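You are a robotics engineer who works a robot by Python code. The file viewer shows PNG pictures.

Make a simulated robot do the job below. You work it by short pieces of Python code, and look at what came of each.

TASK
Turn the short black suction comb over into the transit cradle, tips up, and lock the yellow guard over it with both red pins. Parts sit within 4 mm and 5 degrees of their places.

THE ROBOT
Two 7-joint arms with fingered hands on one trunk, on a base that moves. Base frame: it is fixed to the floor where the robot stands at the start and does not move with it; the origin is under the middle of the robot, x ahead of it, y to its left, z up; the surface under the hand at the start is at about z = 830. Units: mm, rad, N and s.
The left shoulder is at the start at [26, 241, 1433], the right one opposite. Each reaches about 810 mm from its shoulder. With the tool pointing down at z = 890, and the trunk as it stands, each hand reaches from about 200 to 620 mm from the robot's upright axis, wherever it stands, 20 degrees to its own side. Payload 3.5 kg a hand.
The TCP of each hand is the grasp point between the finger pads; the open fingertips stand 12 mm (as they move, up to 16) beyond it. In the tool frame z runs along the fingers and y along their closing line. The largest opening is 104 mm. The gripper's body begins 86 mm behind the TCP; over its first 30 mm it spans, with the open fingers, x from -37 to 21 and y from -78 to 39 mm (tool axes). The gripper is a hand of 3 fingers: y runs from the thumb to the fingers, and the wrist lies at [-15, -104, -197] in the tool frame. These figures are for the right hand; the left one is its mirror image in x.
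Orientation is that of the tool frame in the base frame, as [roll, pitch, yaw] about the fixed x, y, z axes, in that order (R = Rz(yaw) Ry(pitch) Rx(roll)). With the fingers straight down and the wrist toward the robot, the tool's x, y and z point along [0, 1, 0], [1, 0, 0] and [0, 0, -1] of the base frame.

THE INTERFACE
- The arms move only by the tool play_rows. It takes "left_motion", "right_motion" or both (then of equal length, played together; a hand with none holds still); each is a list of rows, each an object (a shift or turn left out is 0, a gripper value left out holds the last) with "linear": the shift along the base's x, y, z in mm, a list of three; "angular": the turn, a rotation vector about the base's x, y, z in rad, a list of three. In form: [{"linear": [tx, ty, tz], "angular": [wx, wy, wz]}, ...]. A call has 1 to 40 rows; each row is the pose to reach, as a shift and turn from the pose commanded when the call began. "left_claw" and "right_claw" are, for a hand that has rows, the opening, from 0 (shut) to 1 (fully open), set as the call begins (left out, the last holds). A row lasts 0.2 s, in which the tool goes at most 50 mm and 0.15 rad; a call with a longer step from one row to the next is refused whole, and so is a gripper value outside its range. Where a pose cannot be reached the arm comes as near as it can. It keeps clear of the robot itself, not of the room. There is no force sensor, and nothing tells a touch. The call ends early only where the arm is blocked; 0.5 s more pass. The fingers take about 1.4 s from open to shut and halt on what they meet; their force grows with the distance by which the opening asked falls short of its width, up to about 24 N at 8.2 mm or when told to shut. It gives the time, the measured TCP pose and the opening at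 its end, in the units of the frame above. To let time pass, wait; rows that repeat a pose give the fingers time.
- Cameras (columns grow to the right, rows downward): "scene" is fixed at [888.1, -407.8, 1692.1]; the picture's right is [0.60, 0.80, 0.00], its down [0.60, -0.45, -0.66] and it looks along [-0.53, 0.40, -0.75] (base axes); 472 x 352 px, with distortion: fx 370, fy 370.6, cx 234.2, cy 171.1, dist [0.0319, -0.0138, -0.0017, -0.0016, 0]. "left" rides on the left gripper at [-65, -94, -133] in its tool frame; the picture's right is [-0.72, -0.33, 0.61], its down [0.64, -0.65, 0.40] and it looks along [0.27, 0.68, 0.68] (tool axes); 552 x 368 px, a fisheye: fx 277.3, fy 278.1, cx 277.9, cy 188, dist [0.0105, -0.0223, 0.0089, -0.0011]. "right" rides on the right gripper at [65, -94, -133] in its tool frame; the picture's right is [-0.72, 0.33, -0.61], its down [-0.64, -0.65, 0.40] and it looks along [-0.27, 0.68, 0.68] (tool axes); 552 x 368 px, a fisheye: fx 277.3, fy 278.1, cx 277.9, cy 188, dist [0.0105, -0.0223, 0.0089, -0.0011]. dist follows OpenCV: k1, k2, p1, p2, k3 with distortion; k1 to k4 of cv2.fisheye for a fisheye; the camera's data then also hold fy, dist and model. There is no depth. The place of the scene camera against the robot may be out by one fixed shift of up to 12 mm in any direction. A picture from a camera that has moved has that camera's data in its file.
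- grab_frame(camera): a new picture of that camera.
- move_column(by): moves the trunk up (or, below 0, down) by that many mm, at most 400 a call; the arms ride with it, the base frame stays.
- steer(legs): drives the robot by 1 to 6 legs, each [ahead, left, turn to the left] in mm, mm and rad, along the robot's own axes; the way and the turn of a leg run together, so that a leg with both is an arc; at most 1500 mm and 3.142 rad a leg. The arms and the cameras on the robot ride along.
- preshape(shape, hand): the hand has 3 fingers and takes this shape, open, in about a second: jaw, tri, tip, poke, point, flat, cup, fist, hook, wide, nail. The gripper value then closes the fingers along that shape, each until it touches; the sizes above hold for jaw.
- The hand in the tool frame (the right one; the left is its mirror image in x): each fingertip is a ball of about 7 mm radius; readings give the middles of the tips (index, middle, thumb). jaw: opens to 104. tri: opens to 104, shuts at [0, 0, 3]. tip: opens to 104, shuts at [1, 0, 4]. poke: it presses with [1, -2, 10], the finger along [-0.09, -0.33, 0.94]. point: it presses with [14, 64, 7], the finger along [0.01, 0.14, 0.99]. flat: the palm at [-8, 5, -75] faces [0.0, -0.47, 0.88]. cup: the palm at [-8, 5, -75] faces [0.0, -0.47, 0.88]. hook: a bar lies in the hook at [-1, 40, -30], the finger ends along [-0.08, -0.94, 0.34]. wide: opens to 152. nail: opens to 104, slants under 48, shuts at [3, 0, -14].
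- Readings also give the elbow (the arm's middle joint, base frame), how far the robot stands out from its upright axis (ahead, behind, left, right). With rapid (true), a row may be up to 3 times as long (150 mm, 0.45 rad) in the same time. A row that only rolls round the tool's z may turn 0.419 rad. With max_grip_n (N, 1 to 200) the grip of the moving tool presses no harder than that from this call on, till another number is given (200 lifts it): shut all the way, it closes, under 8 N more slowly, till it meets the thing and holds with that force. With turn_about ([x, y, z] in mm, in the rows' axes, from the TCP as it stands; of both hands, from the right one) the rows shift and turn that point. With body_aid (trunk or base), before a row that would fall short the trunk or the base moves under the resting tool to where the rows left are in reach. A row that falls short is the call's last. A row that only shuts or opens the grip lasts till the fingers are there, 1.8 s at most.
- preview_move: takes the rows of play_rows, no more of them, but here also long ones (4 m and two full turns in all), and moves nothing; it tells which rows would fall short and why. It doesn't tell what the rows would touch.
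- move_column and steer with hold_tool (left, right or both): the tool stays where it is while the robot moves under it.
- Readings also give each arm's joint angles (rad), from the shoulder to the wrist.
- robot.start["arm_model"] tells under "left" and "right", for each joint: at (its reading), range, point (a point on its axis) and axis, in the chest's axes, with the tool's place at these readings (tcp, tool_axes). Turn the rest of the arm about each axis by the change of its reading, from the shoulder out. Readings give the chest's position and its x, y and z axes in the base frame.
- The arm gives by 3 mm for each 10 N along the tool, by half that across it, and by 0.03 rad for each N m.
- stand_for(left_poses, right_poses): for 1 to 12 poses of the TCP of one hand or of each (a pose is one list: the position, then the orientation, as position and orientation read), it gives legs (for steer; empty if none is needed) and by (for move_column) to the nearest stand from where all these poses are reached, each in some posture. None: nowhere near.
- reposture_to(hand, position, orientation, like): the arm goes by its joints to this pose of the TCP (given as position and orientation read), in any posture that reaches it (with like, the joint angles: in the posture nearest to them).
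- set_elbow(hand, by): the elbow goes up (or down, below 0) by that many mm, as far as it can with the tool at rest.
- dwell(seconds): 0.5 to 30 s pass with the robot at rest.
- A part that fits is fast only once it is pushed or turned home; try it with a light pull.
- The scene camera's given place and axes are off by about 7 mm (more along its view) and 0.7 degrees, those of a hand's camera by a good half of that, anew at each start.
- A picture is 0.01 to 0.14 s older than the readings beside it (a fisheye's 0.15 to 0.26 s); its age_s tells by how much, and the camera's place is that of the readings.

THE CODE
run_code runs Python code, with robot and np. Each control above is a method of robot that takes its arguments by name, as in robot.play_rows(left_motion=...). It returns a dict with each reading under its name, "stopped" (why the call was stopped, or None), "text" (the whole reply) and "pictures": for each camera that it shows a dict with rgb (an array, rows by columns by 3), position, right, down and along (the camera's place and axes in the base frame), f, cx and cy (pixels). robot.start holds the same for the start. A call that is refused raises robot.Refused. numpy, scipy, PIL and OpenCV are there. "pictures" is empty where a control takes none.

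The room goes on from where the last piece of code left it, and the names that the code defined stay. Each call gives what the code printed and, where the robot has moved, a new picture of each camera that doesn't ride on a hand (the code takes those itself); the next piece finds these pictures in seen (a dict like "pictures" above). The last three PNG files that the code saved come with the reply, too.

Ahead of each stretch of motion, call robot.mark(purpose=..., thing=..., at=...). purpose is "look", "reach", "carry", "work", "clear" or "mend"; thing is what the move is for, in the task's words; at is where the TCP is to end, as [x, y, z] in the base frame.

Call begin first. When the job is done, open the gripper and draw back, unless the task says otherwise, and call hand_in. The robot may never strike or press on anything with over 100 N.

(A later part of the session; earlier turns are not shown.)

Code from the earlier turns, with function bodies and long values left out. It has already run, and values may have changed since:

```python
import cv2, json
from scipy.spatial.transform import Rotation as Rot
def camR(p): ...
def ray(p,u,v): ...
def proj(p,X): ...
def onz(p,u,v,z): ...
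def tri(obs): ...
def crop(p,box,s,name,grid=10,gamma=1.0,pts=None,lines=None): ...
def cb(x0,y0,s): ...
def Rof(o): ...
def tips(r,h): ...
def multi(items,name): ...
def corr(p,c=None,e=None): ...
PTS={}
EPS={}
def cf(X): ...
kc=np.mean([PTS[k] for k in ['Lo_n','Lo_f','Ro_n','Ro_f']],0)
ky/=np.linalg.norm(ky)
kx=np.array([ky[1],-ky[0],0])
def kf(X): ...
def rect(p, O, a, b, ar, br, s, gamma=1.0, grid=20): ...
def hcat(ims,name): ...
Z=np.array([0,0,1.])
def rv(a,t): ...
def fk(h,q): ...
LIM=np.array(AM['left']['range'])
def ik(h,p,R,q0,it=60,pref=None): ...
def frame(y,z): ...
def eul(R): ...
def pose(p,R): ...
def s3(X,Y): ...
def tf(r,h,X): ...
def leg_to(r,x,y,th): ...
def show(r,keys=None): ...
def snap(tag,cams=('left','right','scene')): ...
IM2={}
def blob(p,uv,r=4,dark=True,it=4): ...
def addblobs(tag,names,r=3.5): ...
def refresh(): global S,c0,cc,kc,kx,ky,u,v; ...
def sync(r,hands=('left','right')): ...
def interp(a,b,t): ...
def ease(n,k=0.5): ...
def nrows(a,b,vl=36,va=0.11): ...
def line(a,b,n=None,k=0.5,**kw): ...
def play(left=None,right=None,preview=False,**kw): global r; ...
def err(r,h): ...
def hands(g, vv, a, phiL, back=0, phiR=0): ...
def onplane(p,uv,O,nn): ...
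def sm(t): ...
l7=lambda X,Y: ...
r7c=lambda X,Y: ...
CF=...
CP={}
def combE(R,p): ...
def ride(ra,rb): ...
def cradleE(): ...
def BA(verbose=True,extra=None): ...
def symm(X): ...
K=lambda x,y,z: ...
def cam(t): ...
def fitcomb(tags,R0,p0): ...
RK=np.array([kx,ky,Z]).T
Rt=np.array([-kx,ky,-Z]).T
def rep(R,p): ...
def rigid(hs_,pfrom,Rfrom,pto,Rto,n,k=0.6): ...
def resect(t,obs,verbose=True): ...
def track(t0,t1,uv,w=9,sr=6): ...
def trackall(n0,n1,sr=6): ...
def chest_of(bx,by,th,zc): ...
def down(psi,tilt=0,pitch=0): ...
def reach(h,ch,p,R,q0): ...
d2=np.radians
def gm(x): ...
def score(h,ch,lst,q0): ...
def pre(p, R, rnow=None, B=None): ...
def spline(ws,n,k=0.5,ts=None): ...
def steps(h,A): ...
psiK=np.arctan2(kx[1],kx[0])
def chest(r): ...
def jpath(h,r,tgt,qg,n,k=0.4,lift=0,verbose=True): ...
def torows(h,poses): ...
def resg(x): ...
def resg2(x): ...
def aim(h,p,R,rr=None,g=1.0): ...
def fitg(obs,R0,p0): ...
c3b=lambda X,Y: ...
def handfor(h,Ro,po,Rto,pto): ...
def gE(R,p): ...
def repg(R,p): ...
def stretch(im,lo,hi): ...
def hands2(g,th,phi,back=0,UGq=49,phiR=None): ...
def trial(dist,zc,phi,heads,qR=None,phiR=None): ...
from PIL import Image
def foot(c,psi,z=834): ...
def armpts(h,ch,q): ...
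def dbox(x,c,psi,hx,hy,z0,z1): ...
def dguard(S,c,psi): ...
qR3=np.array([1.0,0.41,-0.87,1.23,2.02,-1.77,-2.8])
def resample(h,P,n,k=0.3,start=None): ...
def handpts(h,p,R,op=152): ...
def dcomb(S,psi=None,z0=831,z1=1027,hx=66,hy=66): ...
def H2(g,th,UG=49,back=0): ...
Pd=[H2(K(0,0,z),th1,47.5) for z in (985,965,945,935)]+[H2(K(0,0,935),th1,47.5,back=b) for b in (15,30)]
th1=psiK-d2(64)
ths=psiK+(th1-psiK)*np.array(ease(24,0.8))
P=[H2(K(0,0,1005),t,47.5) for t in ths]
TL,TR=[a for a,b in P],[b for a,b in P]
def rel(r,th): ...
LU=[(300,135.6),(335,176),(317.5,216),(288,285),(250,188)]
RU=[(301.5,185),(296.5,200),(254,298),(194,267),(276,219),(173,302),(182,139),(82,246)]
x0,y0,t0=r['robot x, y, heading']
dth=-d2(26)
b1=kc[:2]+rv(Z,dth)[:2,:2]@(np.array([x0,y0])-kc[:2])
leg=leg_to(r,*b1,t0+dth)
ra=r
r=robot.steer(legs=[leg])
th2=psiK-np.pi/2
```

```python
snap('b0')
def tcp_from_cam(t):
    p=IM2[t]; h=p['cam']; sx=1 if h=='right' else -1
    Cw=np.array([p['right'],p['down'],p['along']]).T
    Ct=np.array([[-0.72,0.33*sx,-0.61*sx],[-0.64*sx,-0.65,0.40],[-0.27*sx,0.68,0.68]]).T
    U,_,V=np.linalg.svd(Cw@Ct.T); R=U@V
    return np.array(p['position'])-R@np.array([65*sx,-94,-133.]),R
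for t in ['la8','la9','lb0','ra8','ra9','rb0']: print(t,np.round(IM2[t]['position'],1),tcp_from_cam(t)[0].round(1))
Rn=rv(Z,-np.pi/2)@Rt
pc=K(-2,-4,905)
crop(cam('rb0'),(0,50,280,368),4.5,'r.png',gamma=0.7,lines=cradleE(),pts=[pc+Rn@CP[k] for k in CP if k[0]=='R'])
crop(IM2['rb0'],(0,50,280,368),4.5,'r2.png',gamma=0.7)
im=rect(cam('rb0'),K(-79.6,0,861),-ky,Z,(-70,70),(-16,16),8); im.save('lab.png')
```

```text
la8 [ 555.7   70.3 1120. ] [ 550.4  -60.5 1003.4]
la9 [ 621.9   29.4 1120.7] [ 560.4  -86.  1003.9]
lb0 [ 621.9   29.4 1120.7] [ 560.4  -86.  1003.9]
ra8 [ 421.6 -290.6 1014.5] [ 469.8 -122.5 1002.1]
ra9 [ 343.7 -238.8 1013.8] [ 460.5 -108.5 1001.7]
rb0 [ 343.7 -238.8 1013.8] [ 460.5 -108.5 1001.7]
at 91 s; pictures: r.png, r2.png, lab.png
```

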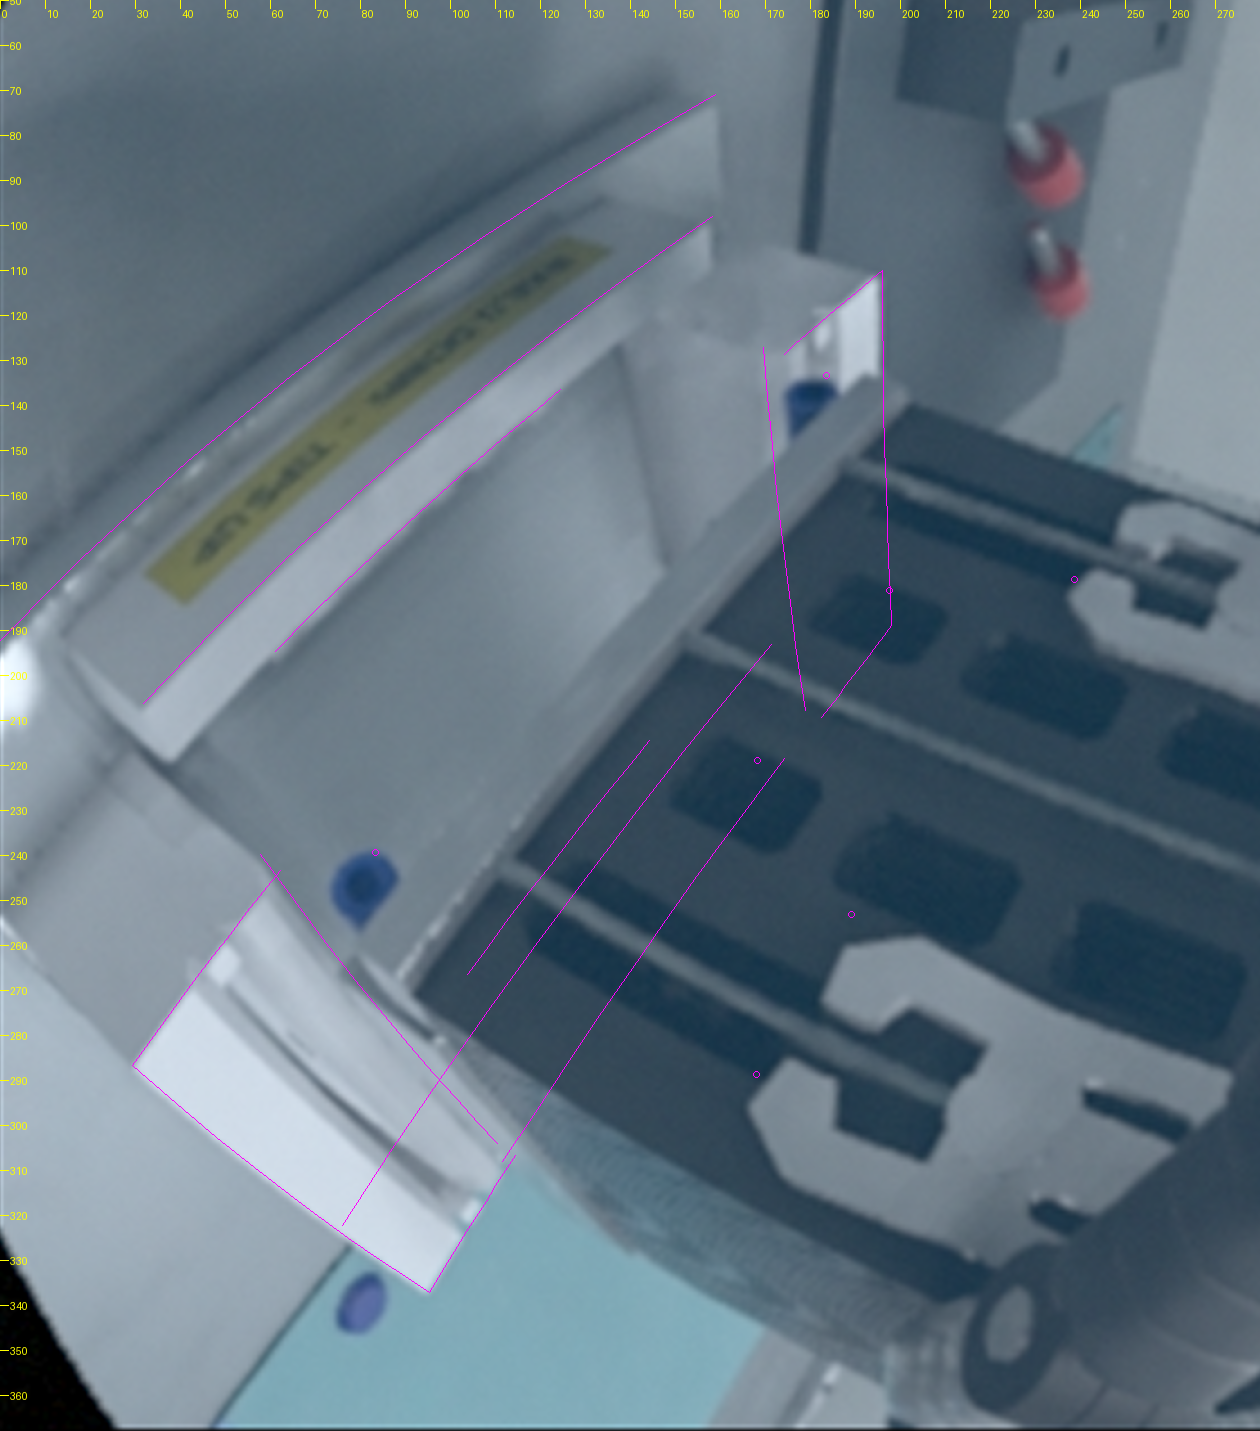

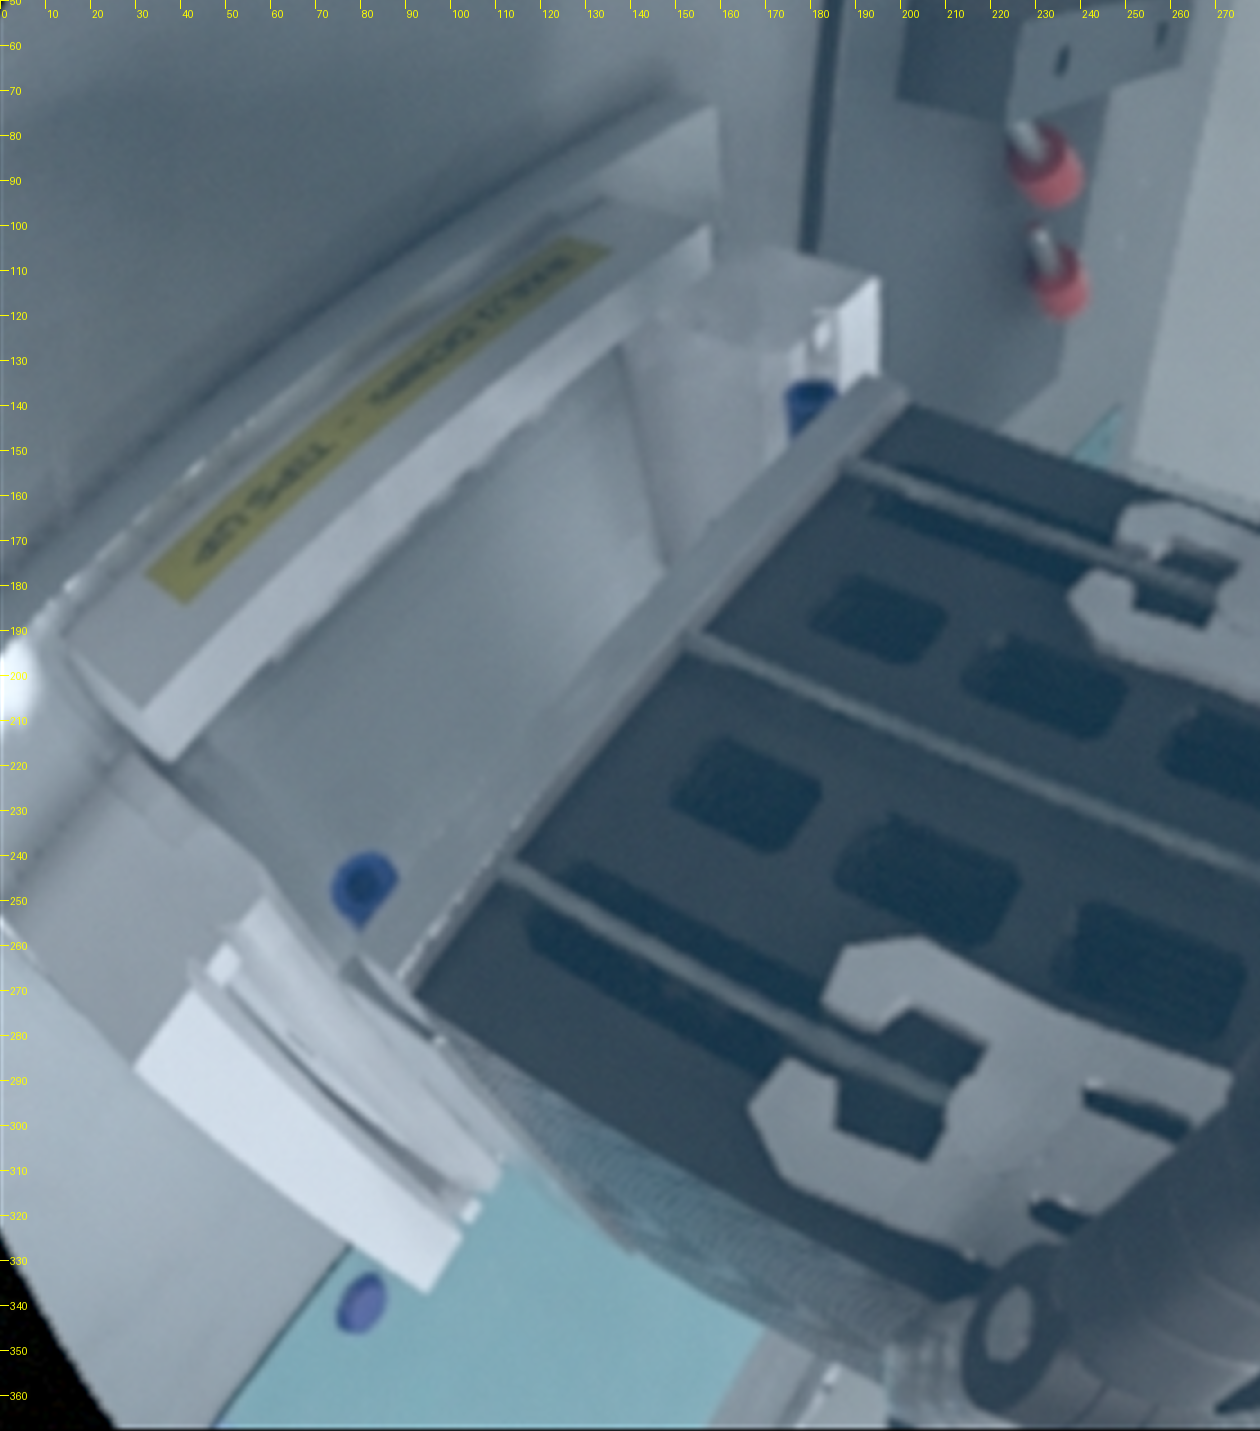

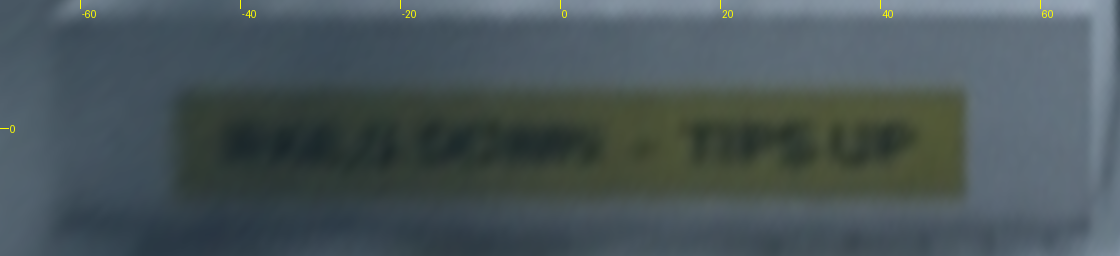

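```python
resect('rb0',{'Ro_n':(30,287.3),'Ro_f':(94.7,337.2),'Lo_n':(194.8,111.3),'pl_nL':(158.3,73.2),'wn_oL':(157.3,100.2),'wn_oR':(31.5,208),'dot':(80,339.3),'H1':(236,63.5),'H2':(258,57.5)})
p=IM2['rb0']
print(blob(p,(80.5,246.3),r=5),blob(p,(195,187.5),r=12),blob(p,(165.5,226.5),r=14))
CF2={'Rbn':(180,136.2),'Rbf':(80.5,246.3),'Rwin':(195,187.7),'Rwin2':(165.6,226.6)}
for k in CP:
    if k[0]=='R': print(k,proj(cam('rb0'),pc+Rn@CP[k]))
multi([(cam('rb0'),(160,110,340,240),4,dict(gamma=0.6)),(IM2['r9'],(160,110,400,330),3,dict(gamma=0.6))],'r.png')
print({k:v.get('r9') for k,v in CF.items()})
```

```text
rb0 eps [ 1.15 -1.4  -0.93 -0.66  1.34 -2.07] res [-0.4  0.   0.1 -0.2 -0.1  0.5  0.1 -0.3 -0.1 -0.1  0.3 -0.1  0.3  0.6  0.1 -0.3 -0.1  0.2]
(80.40286587870213, 246.85520010952405) (197.34298532419643, 188.42158223973962) (167.693376333416, 227.89389920424398)
Rbn [[ 82.6  241.04]]
Rbf [[182.37 135.21]]
Rclip [[187.3 254.9]]
Rclip2 [[166.37 290.26]]
Rclip3 [[236.83 180.82]]
Rwin [[166.64 220.94]]
Rwin2 [[196.07 183.22]]
{'Lbn': None, 'Lbf': None, 'Lrail': None, 'Lclip': None, 'Lclip2': None, 'Lwin': None, 'Lwin2': None, 'Rbn': (np.float64(92.93860040605068), np.float64(235.84971652925014)), 'Rbf': (np.float64(214.59051951766014), np.float64(108.85761220753193)), 'Rclip': (np.float64(227.69637744873762), np.float64(275.0432364232838)), 'Rclip2': (np.float64(206.57732122857124), np.float64(315.6948978379369)), 'Rclip3': (np.float64(271.7747335508466), np.float64(191.21324639767408)), 'Rwin': (np.float64(199.52183678746223), np.float64(226.7133156657219)), 'Rwin2': (np.float64(229.09049665927887), np.float64(182.42401391267776)), 'Lbar': None, 'Lbar2': None}
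at 91 s; pictures: r.png
```

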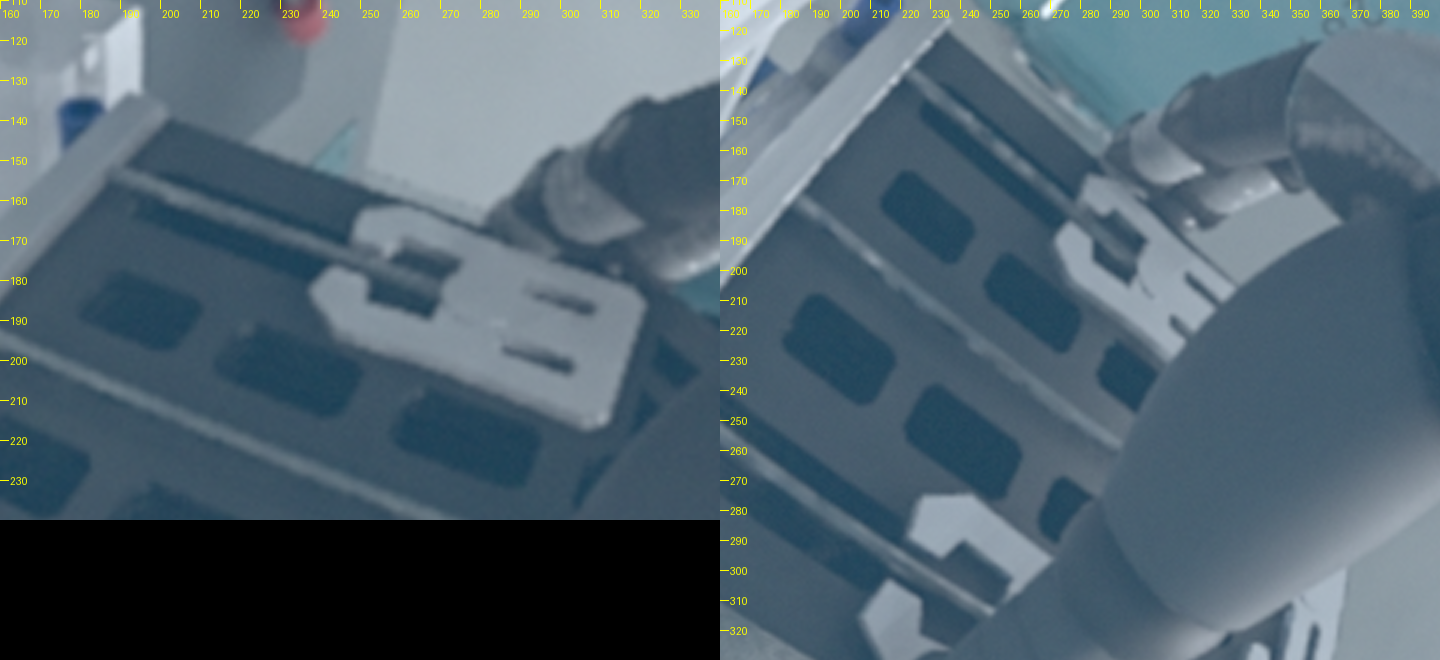

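```python
multi([(IM2['la6'],(230,95,370,325),4.5,dict(gamma=0.7)),(IM2['lb0'],(230,95,370,325),4.5,dict(gamma=0.7))],'l.png')
CF['Rbn']['rb0']=(80.4,246.6);CF['Rbf']['rb0']=(180,136.3);CF['Rwin']['rb0']=(165.7,226.6);CF['Rwin2']['rb0']=(195,187.7)
CF['Rclip']['rb0']=(187.5,260.3);CF['Rclip2']['rb0']=(166.3,296);CF['Rclip3']['rb0']=(237.5,182.7)
R1,p1,res,x=fitcomb(['rb0'],Rn,pc); print(res)
def repn(R,p): print('pos in cradle',kf(p).round(1),'rot mrad (cradle axes)',(1000*Rot.from_matrix(R@Rn.T).as_rotvec()@RK).round(1))
repn(R1,p1)
crop(cam('lb0'),(160,60,520,368),3.6,'l2.png',gamma=0.7,lines=combE(R1,p1)+cradleE())
crop(cam('sb0'),(180,160,310,300),9,'s.png',gamma=0.7,lines=combE(R1,p1)+cradleE())
```

```text
[ 0.1  0.3  0.6  0.7 -0.2  0.   0.3  0.9 -0.9  0.7 -0.  -1.2  0.1 -1.4]
pos in cradle [ -2.9  -7.7 906.6] rot mrad (cradle axes) [-10.5  -0.9   2.3]
at 91 s; pictures: l.png, l2.png, s.png
```

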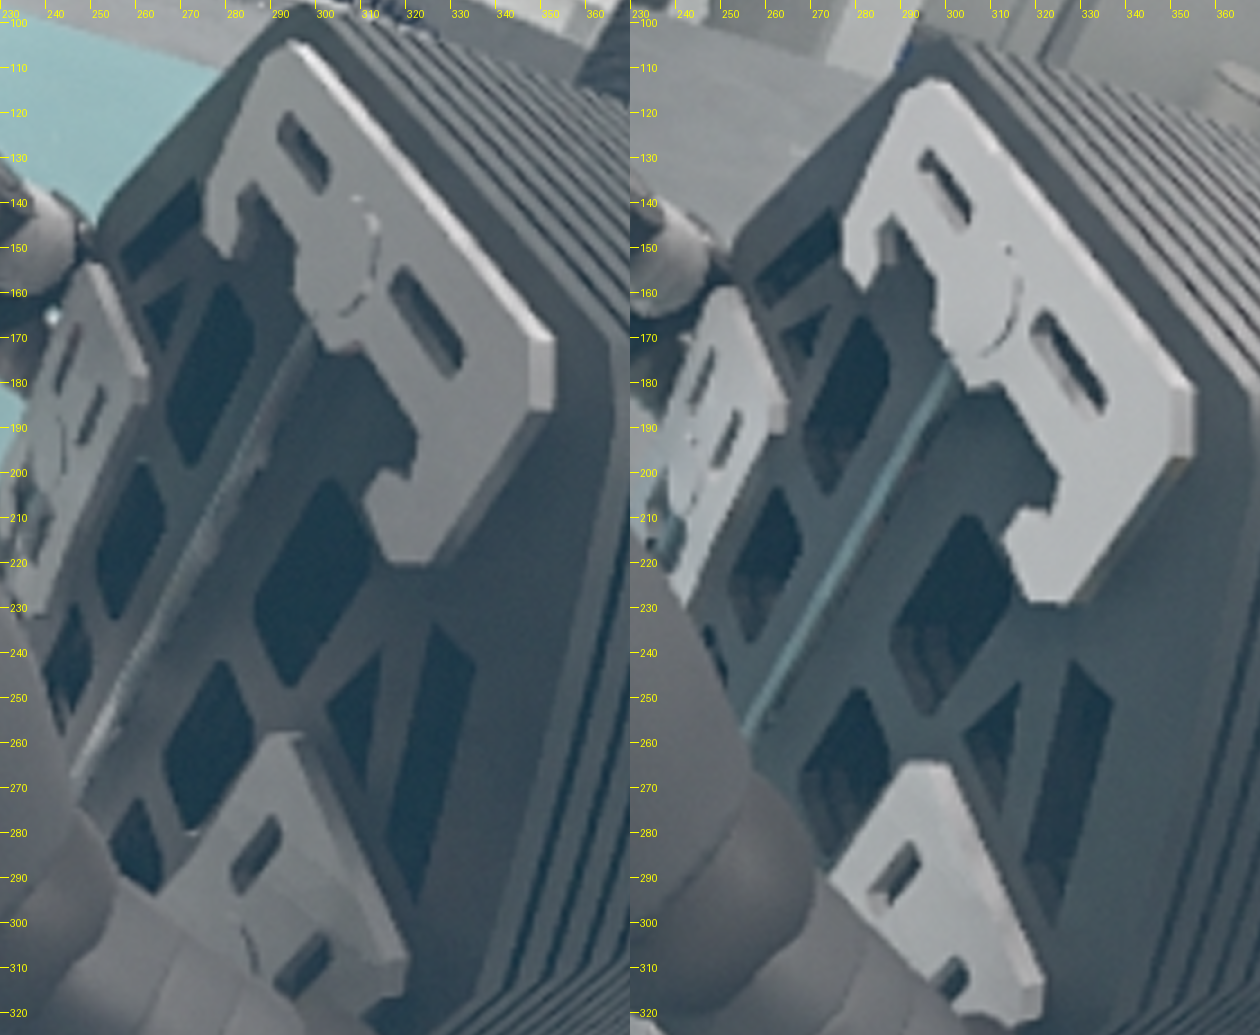

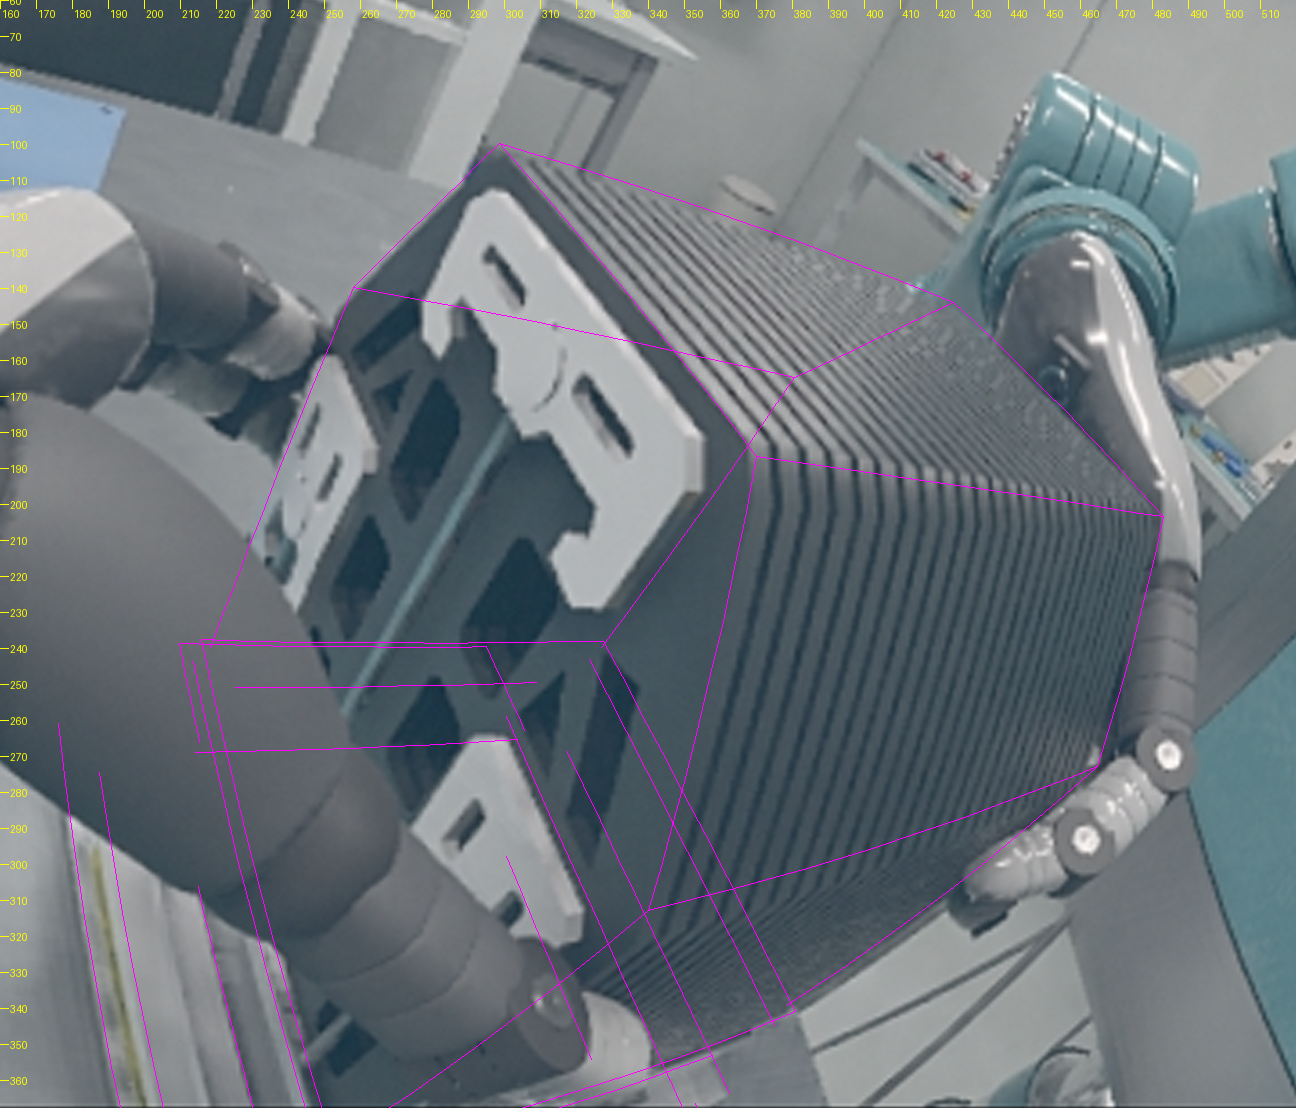

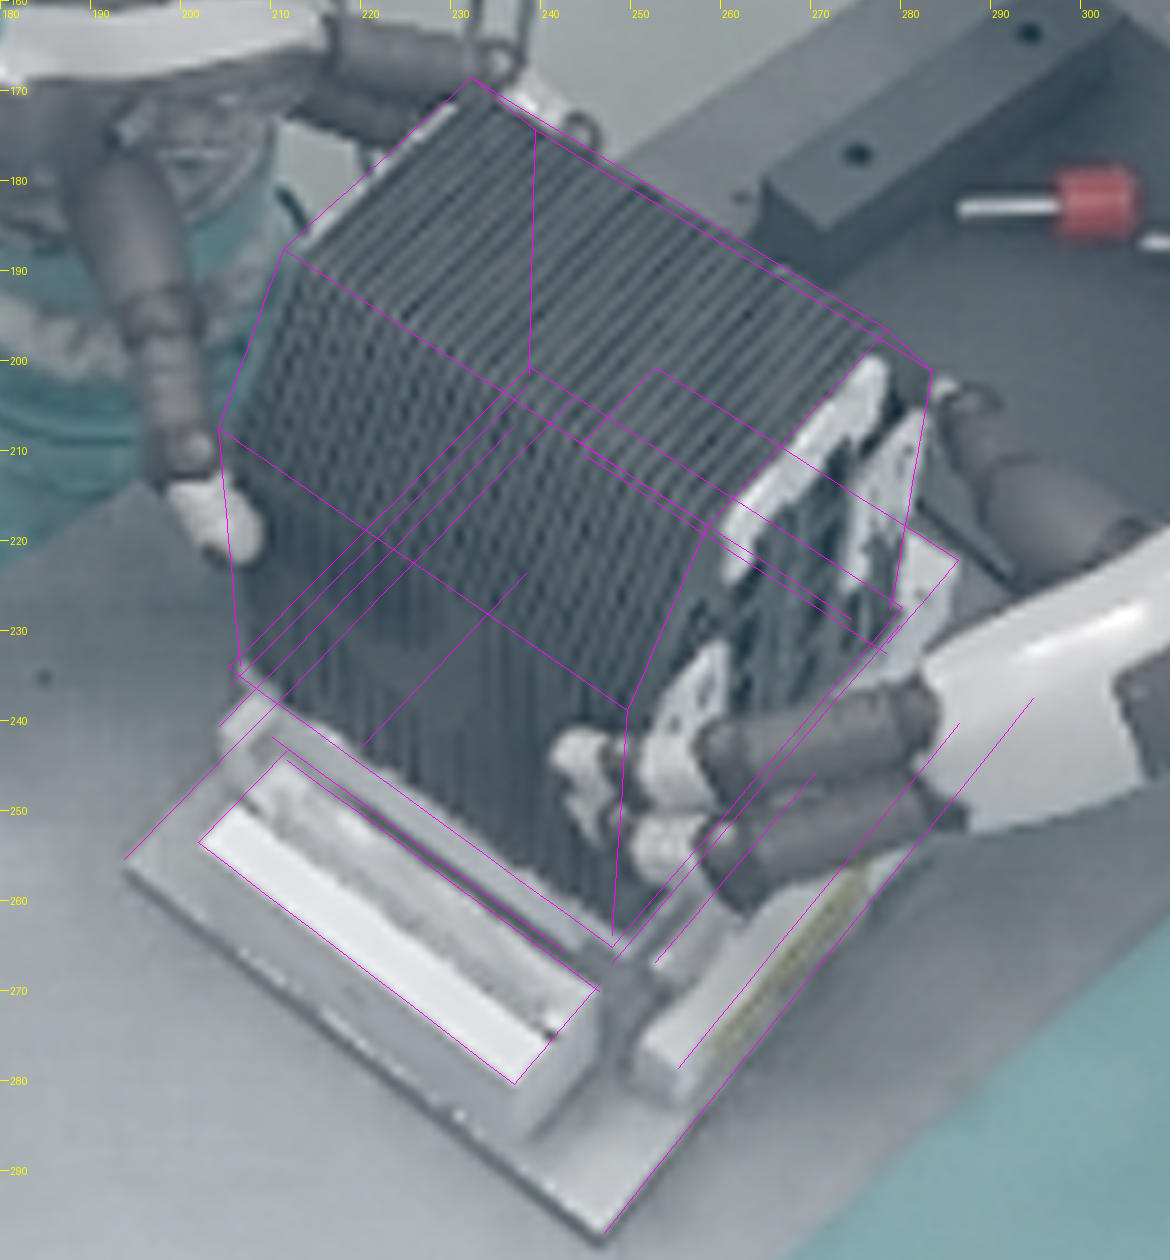

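```python
pnow=K(-2.8,-7.1,906.6); Rnow=rv(kx,-0.008)@rv(Z,0.003)@Rn
o=rigid(('left','right'),pnow,Rnow,K(0,0,893),Rn,6,k=0.9)
play(o['left'],o['right']); show(r); rel(r,th2)
snap('b1')
def retrack(t0,t1,obs,w=8,sr=8,pred=None):
    out={}
    for k,uv in obs.items():
        X=PTS[k] if isinstance(k,str) else np.array(k)
        d=proj(corr(IM2[t1],e=EPS.get(t0)),X)[0]-proj(cam(t0),X)[0]
        a=cv2.getRectSubPix(IM2[t0]['rgb'].astype(np.float32),(2*w+1,2*w+1),(float(uv[0]),float(uv[1])))
        u1=np.array(uv)+d
        b=cv2.getRectSubPix(IM2[t1]['rgb'].astype(np.float32),(2*(w+sr)+1,2*(w+sr)+1),(float(u1[0]),float(u1[1])))
        c=cv2.matchTemplate(b,a,cv2.TM_CCOEFF_NORMED); j,i=np.unravel_index(np.argmax(c),c.shape)
        if not(0<i<2*sr and 0<j<2*sr) or c.max()<0.85: continue
        di=0.5*(c[j,i-1]-c[j,i+1])/(c[j,i-1]-2*c[j,i]+c[j,i+1]); dj=0.5*(c[j-1,i]-c[j+1,i])/(c[j-1,i]-2*c[j,i]+c[j+1,i])
        out[k]=(u1[0]+i-sr+di,u1[1]+j-sr+dj)
    return out
ob0={'Ro_n':(30,287.3),'Ro_f':(94.7,337.2),'Lo_n':(194.8,111.3),'pl_nL':(158.3,73.2),'wn_oL':(157.3,100.2),'wn_oR':(31.5,208),'dot':(80,339.3),'H1':(236,63.5),'H2':(258,57.5)}
ob1=retrack('rb0','rb1',ob0,w=5,sr=5); print(ob1); resect('rb1',ob1)
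for k in CF:
    if 'rb0' in CF[k]:
        q,s=track('rb0','rb1',CF[k]['rb0'],w=9 if 'b' not in k else 6); print(k,q,s)
        if q is not None and s>0.85: CF[k]['rb1']=q
R2,p2,res,x=fitcomb(['rb1'],Rn,K(0,0,893)); print(res); repn(R2,p2)
crop(cam('rb1'),(0,50,280,368),4,'r.png',gamma=0.7)
```

```text
stopped: None
  clock 93.6
  left_position [561.6, -77.3, 989.9]
  left_orientation [-3.131, 1.115, 0.283]
  left_grip_width 121.4
  left_joint angles [1.14, 0.251, -0.892, 0.796, 2.054, -1.564, -0.318]
  left_elbow [467.6, 210.3, 1094.5]
  right_position [459.9, -97.8, 989.3]
  right_orientation [3.135, 1.032, -2.875]
  right_grip_width 114.9
  right_joint angles [0.382, 0.569, -0.681, 2.37, 0.897, -0.956, -1.388]
  right_elbow [150.5, -419.9, 985.0]
  robot x, y, heading [86.9, -1.6, -0.218]
  chest position [126.4, -13.4, 1232.8]
left [ -1.3  52.1 989.9] err [ 5.7  2.2 -1.6] [-15.5  -3.5  19. ] [array([ 63.3,  53. , 993.9]), array([ 62.4,  57.4, 979.2]), array([-72.5,  56. , 990.6])]
right [ -6.7 -51.5 989.3] err [-0.  -6.4 -2.2] [-15.2  -4.8  17.8] [array([-69.3, -57.4, 981.6]), array([-69.4, -46.5, 995.9]), array([ 66.9, -56.1, 986.7])]
{'Ro_n': (np.float64(32.526080139035344), np.float64(309.0744498841077)), 'Ro_f': (np.float64(99.91138405825036), np.float64(352.81524789171857)), 'Lo_n': (np.float64(201.75497104314024), np.float64(117.61286776081502)), 'pl_nL': (np.float64(162.78002203873353), np.float64(77.80183140396984)), 'wn_oR': (np.float64(31.44594450838619), np.float64(224.68083100246167)), 'dot': (np.float64(83.08743989868725), np.float64(351.7884517408665)), 'H1': (np.float64(242.03210784222537), np.float64(66.82233312581117)), 'H2': (np.float64(263.2783144433895), np.float64(61.105190670043996))}
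rb1 eps [ 0.45  0.   -1.97  1.49  2.21 -3.15] res [-0.5 -0.1  0.2 -0.2 -0.3  0.5  0.3 -0.7  0.1  0.2  0.5  0.3  0.   0.  -0.  -0.1]
Rbn (np.float64(80.02907102704049), np.float64(248.65903105810284)) 0.9611871242523193
Rbf (np.float64(179.32587736845016), np.float64(138.3249754022807)) 0.9266507625579834
Rclip (np.float64(186.0454885661602), np.float64(262.2763563424349)) 0.9948880672454834
Rclip2 (np.float64(164.88435463905336), np.float64(298.0979043766856)) 0.9919700622558594
Rclip3 (np.float64(236.20699015259743), np.float64(184.8497238278389)) 0.9915519952774048
Rwin (np.float64(164.34501500129699), np.float64(228.8520726621151)) 0.9375819563865662
Rwin2 (np.float64(193.67296946048737), np.float64(189.95324469804763)) 0.9601655006408691
[ 0.1  0.3  0.4  0.7 -0.3  0.2  0.2  0.8 -0.9  0.7  0.2 -1.2  0.3 -1.5]
pos in cradle [  0.9   0.4 893.2] rot mrad (cradle axes) [-5.1 -3.2  9.6]
at 94 s; pictures: scene, r.png
```

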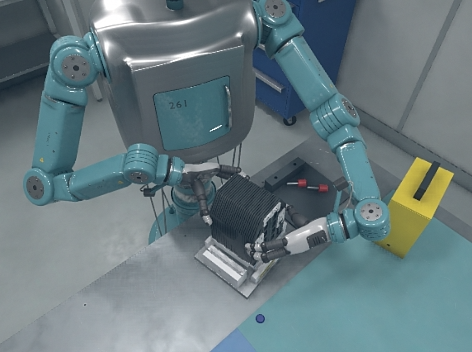

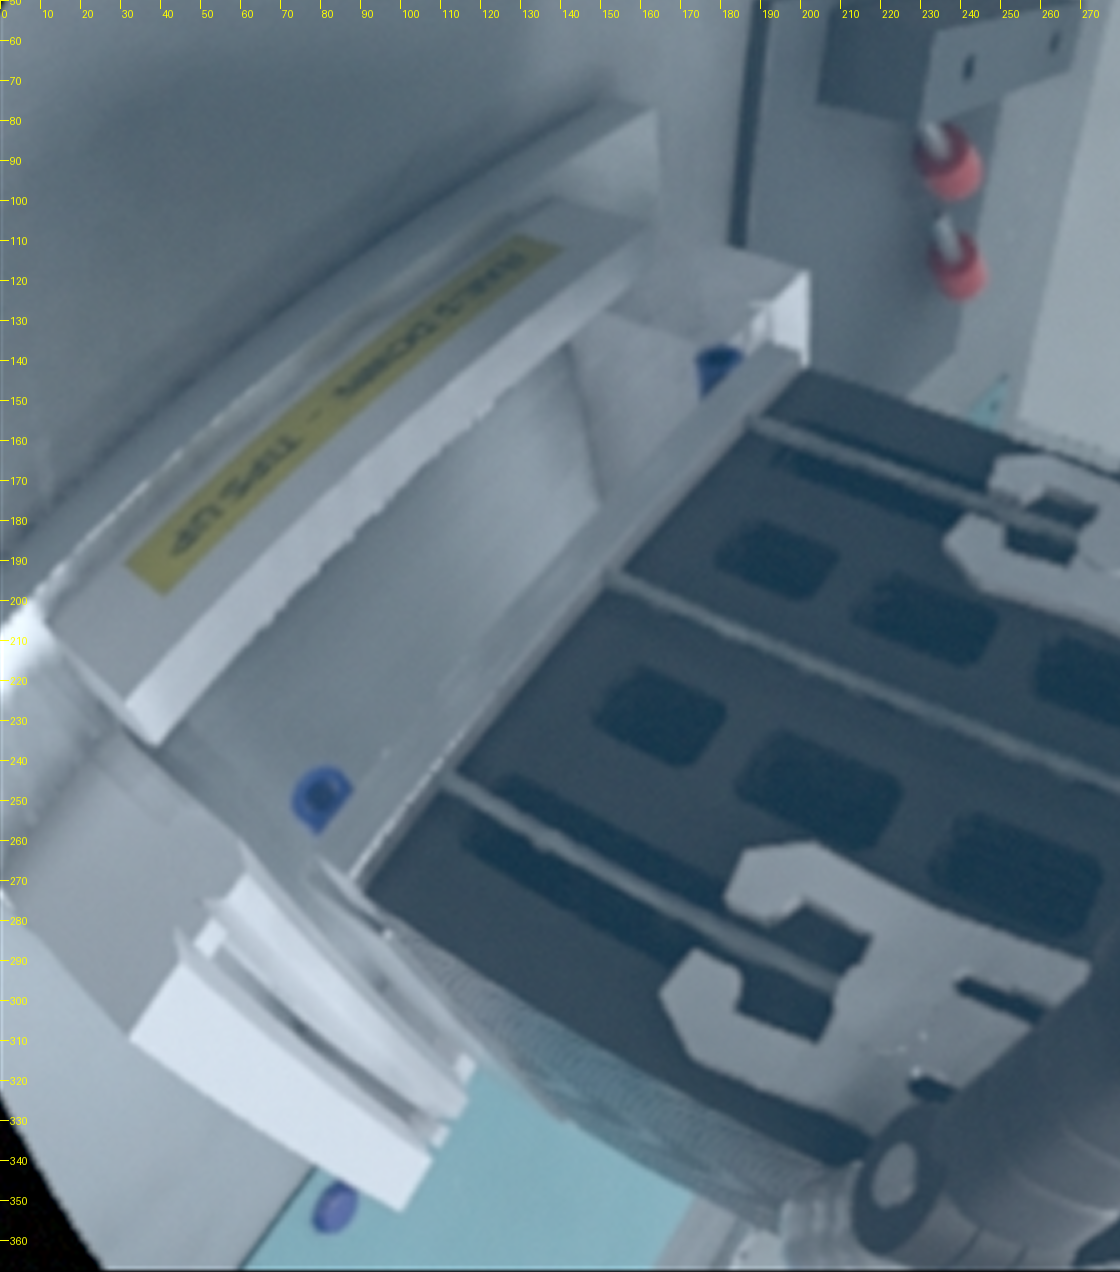

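```python
o=rigid(('left','right'),K(0.7,0.3,893.2),rv(Z,0.007)@rv(kx,-0.003)@Rn,K(0,0,843.5),Rn,12,k=0.9)
play(o['left'],o['right']); show(r); rel(r,th2)
snap('b2')
for k in CF:
    if 'rb1' in CF[k]:
        q,s=track('rb1','rb2',CF[k]['rb1'],w=9 if 'b' not in k else 6,sr=12); print(k,None if q is None else np.round(np.array(q)-CF[k]['rb1'],1),s)
        if q is not None and s>0.85: CF[k]['rb2']=q
R3,p3,res,x=fitcomb(['rb2'],Rn,K(0,0,847)); print(res); repn(R3,p3)
crop(cam('rb2'),(0,50,320,368),3.6,'r.png',gamma=0.7,lines=cradleE())
Image.fromarray(IM2['lb2']['rgb']).resize((1104,736),Image.LANCZOS).save('l.png')
```

```text
stopped: None
  clock 96.5
  left_position [561.0, -78.9, 942.6]
  left_orientation [3.136, 1.11, 0.262]
  left_grip_width 121.3
  left_joint angles [1.141, 0.148, -0.895, 0.529, 2.016, -1.604, -0.517]
  left_elbow [466.3, 177.7, 1092.5]
  right_position [459.3, -99.1, 942.5]
  right_orientation [3.121, 1.037, -2.895]
  right_grip_width 114.7
  right_joint angles [0.298, 0.6, -0.728, 2.276, 0.89, -0.799, -1.503]
  right_elbow [122.9, -418.0, 982.9]
  robot x, y, heading [86.9, -1.5, -0.218]
  chest position [126.0, -13.2, 1232.9]
left [  0.1  51.1 942.6] err [6.2 1.9 0.8] [-10.4 -13.6  19.5] [array([ 64.7,  51.6, 947.1]), array([ 63.9,  56.1, 932.4]), array([-70.8,  53.9, 943.4])]
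right [ -5.6 -52.4 942.5] err [ 0.8 -6.7  0.7] [-10.1  -0.6  16.9] [array([-68.4, -57.6, 935.8]), array([-68.8, -47.2, 949.8]), array([ 68.1, -55.7, 943.2])]
Rbn None 0
Rbf [ -3.  -10.3] 0.6552077531814575
Rclip [3.  2.9] 0.9930080771446228
Rclip2 [3.7 3.2] 0.9742727875709534
Rclip3 [1.6 1.1] 0.9923421740531921
Rwin [1.1 1.9] 0.9487881064414978
Rwin2 [0.3 0.9] 0.967529296875
[-0.1 -0.9 -0.1  1.  -0.9  0.2  0.3 -0.2  0.8 -0. ]
pos in cradle [  1.3  -5.7 851.8] rot mrad (cradle axes) [-25.2 -56.1 -44.1]
at 96 s; pictures: scene, r.png, l.png
```

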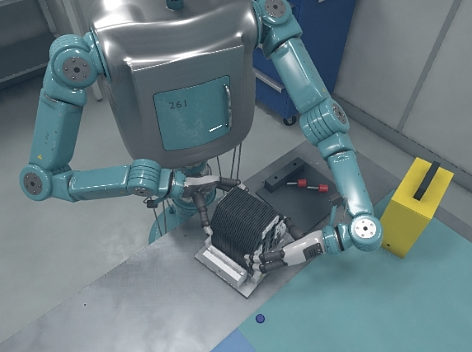

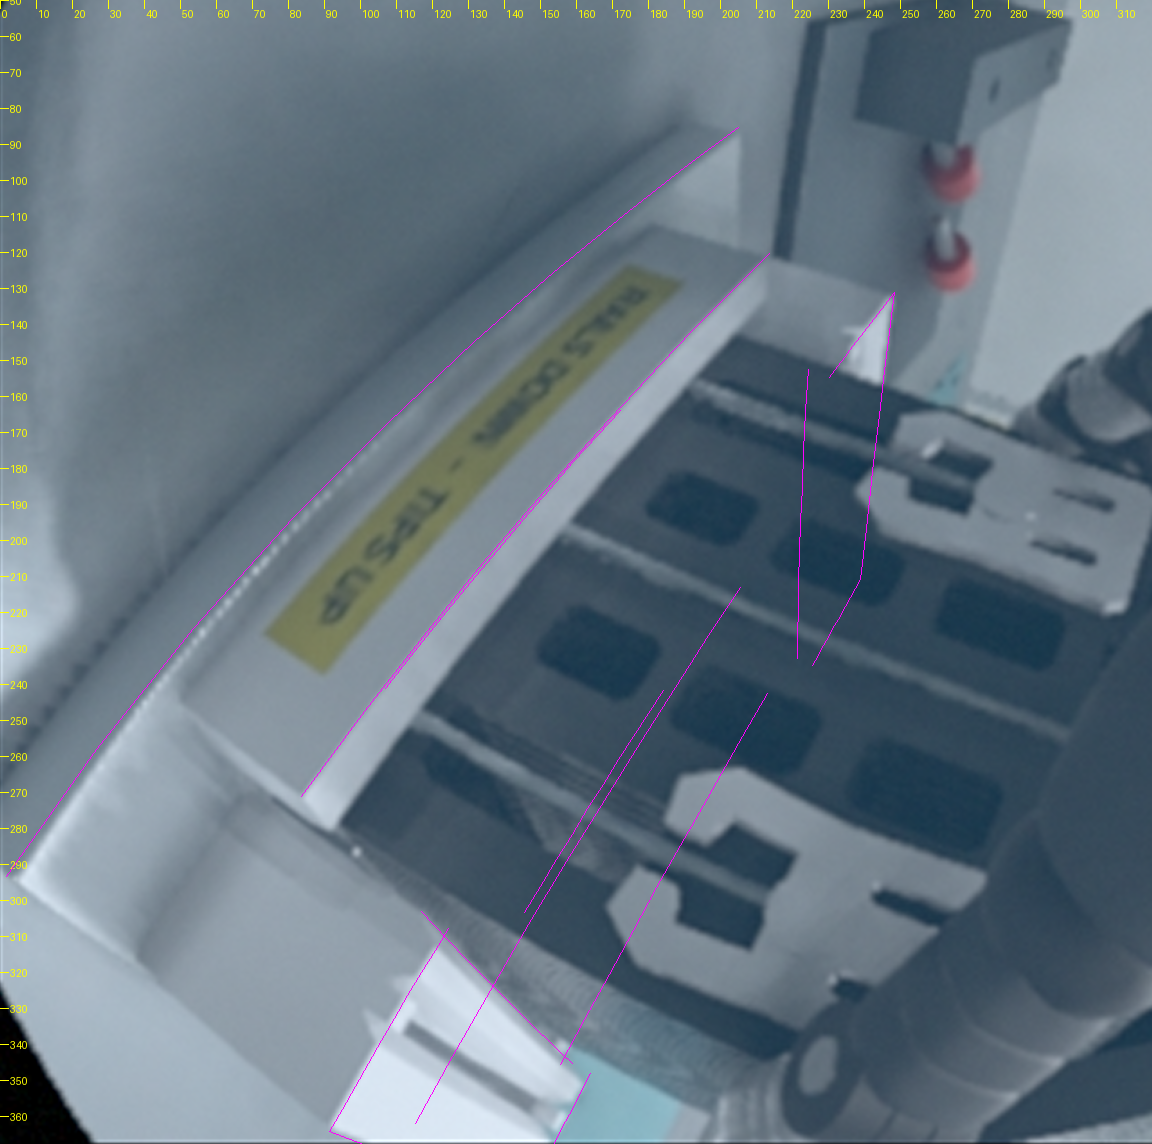

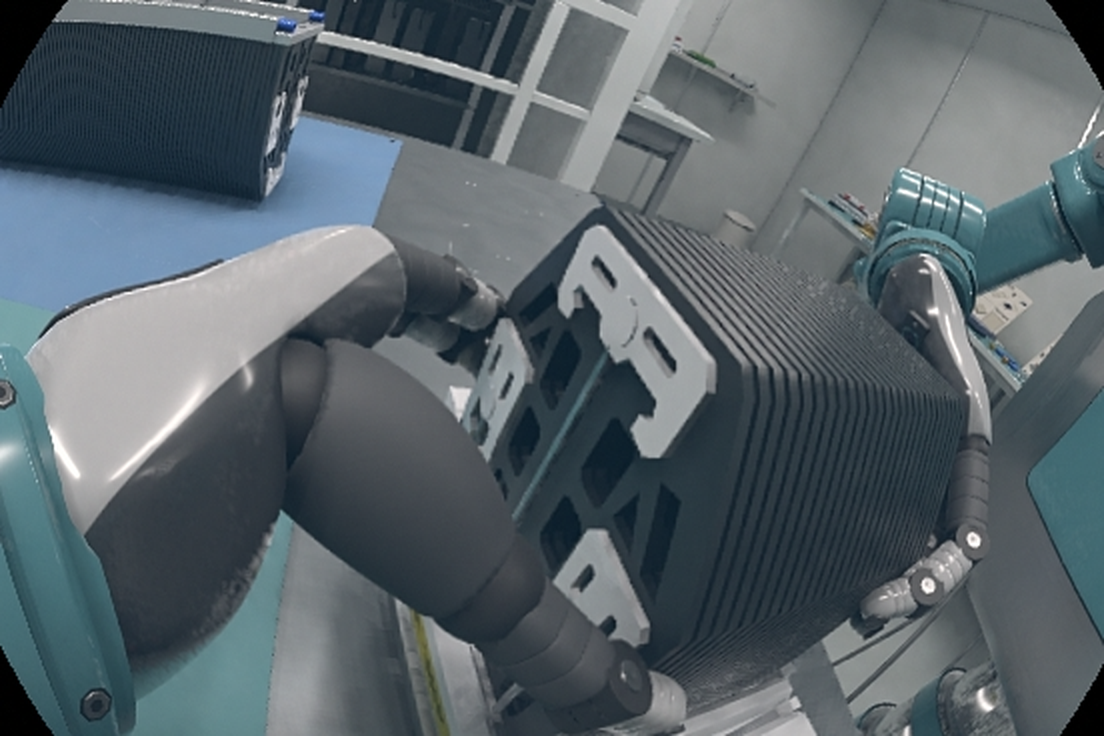

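```python
bx,by,bt=r['robot x, y, heading']
qg=np.array([1.518,0.255,-1.791,1.885,0.782,-1.478,1.768])
def rs(h,ch,p,R,q):
    q,t=reach(h,ch,p,R,q); mg=np.minimum(q-LIM[:,0],LIM[:,1]-q); return q,f"{t[:3]} m{mg.min():.2f}J{mg.argmin()+1}"
for zc in (1300,1362,1430):
  for hd in (-0.218,-0.32,-0.42,-0.52):
    ch=chest_of(bx,by,hd,zc); q=qg; out=[]
    for P in [K(0,0,1066),K(0,0,1125),K(130,0,1130),K(0,0,1255),np.array([700,280,1053.]),K(0,114,869)]:
        q,t=rs('left',ch,P,down(psiK),qg); out.append(t)
    q,t=rs('left',ch,np.array([497,205,849.]),down(d2(-41)),qg); out.append(t)
    print(zc,hd,out)
qr=np.array([0.485,0.969,-1.431,2.035,-1.063,-0.798,1.925])
for zc in (1300,1362):
  for hd in (-0.218,0,0.15,0.3,0.45):
    ch=chest_of(bx,by,hd,zc); out=[]
    for P,ps in [(np.array([446,170,849.]),146),(np.array([446,170,950.]),146),(K(0,-150,869),14.4),(K(0,-114,869),14.4)]:
        best=None
        for q0 in (qr,qR3,np.array([0.9,0.2,-1,1,0,-0.5,-1])):
            q,t=rs('right',ch,P,down(d2(ps)),q0)
            if best is None or (t[:2]=='OK' and (best[:2]!='OK' or t[5:9]>best[5:9])): best=t
        out.append(best)
    print('R',zc,hd,out)
```

```text
1300 -0.218 ['OK  m0.40J6', 'OK  m0.44J6', 'OK  m0.47J6', 'OK  m0.40J6', 'OK  m0.74J4', 'OK  m0.23J6', 'OK  m0.47J4']
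1300 -0.32 ['OK  m0.38J6', 'OK  m0.42J6', 'OK  m0.44J6', 'OK  m0.38J6', 'OK  m0.64J4', 'OK  m0.19J6', 'OK  m0.42J4']
1300 -0.42 ['OK  m0.36J6', 'OK  m0.40J6', 'OK  m0.41J6', 'OK  m0.35J6', 'OK  m0.56J4', 'OK  m0.15J6', 'OK  m0.38J4']
1300 -0.52 ['OK  m0.32J6', 'OK  m0.36J4', 'OK  m0.37J6', 'OK  m0.32J6', 'OK  m0.50J4', 'OK  m0.11J6', 'OK  m0.35J4']
1362 -0.218 ['OK  m0.36J6', 'OK  m0.40J6', 'OK  m0.48J6', 'OK  m0.45J6', 'OK  m0.85J4', 'OK  m0.41J6', 'OK  m0.72J4']
1362 -0.32 ['OK  m0.34J6', 'OK  m0.38J6', 'OK  m0.45J6', 'OK  m0.43J6', 'OK  m0.75J4', 'OK  m0.37J6', 'OK  m0.66J4']
1362 -0.42 ['OK  m0.31J6', 'OK  m0.36J6', 'OK  m0.42J6', 'OK  m0.41J6', 'OK  m0.66J4', 'OK  m0.35J6', 'OK  m0.62J4']
1362 -0.52 ['OK  m0.27J6', 'OK  m0.33J6', 'OK  m0.39J6', 'OK  m0.38J6', 'OK  m0.59J4', 'OK  m0.35J6', 'OK  m0.59J4']
1430 -0.218 ['OK  m0.35J6', 'OK  m0.36J6', 'OK  m0.53J6', 'OK  m0.45J6', 'OK  m1.01J6', 'OK  m0.65J6', 'OK  m1.03J3']
1430 -0.32 ['OK  m0.31J6', 'OK  m0.34J6', 'OK  m0.49J6', 'OK  m0.43J6', 'OK  m0.92J4', 'OK  m0.61J6', 'OK  m0.98J4']
1430 -0.42 ['OK  m0.28J6', 'OK  m0.31J6', 'OK  m0.46J6', 'OK  m0.41J6', 'OK  m0.83J4', 'OK  m0.59J6', 'OK  m0.93J4']
1430 -0.52 ['OK  m0.25J6', 'OK  m0.28J6', 'OK  m0.43J6', 'OK  m0.38J6', 'OK  m0.75J4', 'OK  m0.57J6', 'OK  m0.89J4']
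R 1300 -0.218 ['BAD m0.00J2', 'BAD m0.00J2', 'OK  m0.86J4', 'OK  m0.81J4']
R 1300 0 ['BAD m0.00J2', 'OK  m0.03J2', 'OK  m0.64J4', 'OK  m0.60J4']
R 1300 0.15 ['OK  m0.15J2', 'OK  m0.30J2', 'OK  m0.52J4', 'OK  m0.48J4']
R 1300 0.3 ['OK  m0.44J2', 'OK  m0.54J2', 'OK  m0.43J4', 'OK  m0.38J4']
R 1300 0.45 ['OK  m0.68J2', 'OK  m0.77J2', 'OK  m0.36J4', 'OK  m0.30J4']
R 1362 -0.218 ['BAD m0.12J2', 'BAD m0.00J2', 'OK  m0.96J2', 'OK  m0.91J2']
R 1362 0 ['BAD m0.11J2', 'BAD m0.00J2', 'OK  m0.88J4', 'OK  m0.84J4']
R 1362 0.15 ['BAD m0.12J2', 'OK  m0.19J2', 'OK  m0.76J4', 'OK  m0.72J4']
R 1362 0.3 ['OK  m0.19J2', 'OK  m0.46J2', 'OK  m0.66J4', 'OK  m0.61J4']
R 1362 0.45 ['OK  m0.53J2', 'OK  m0.70J2', 'OK  m0.58J4', 'OK  m0.53J4']
at 96 s; pictures: none, as the robot has not moved
```

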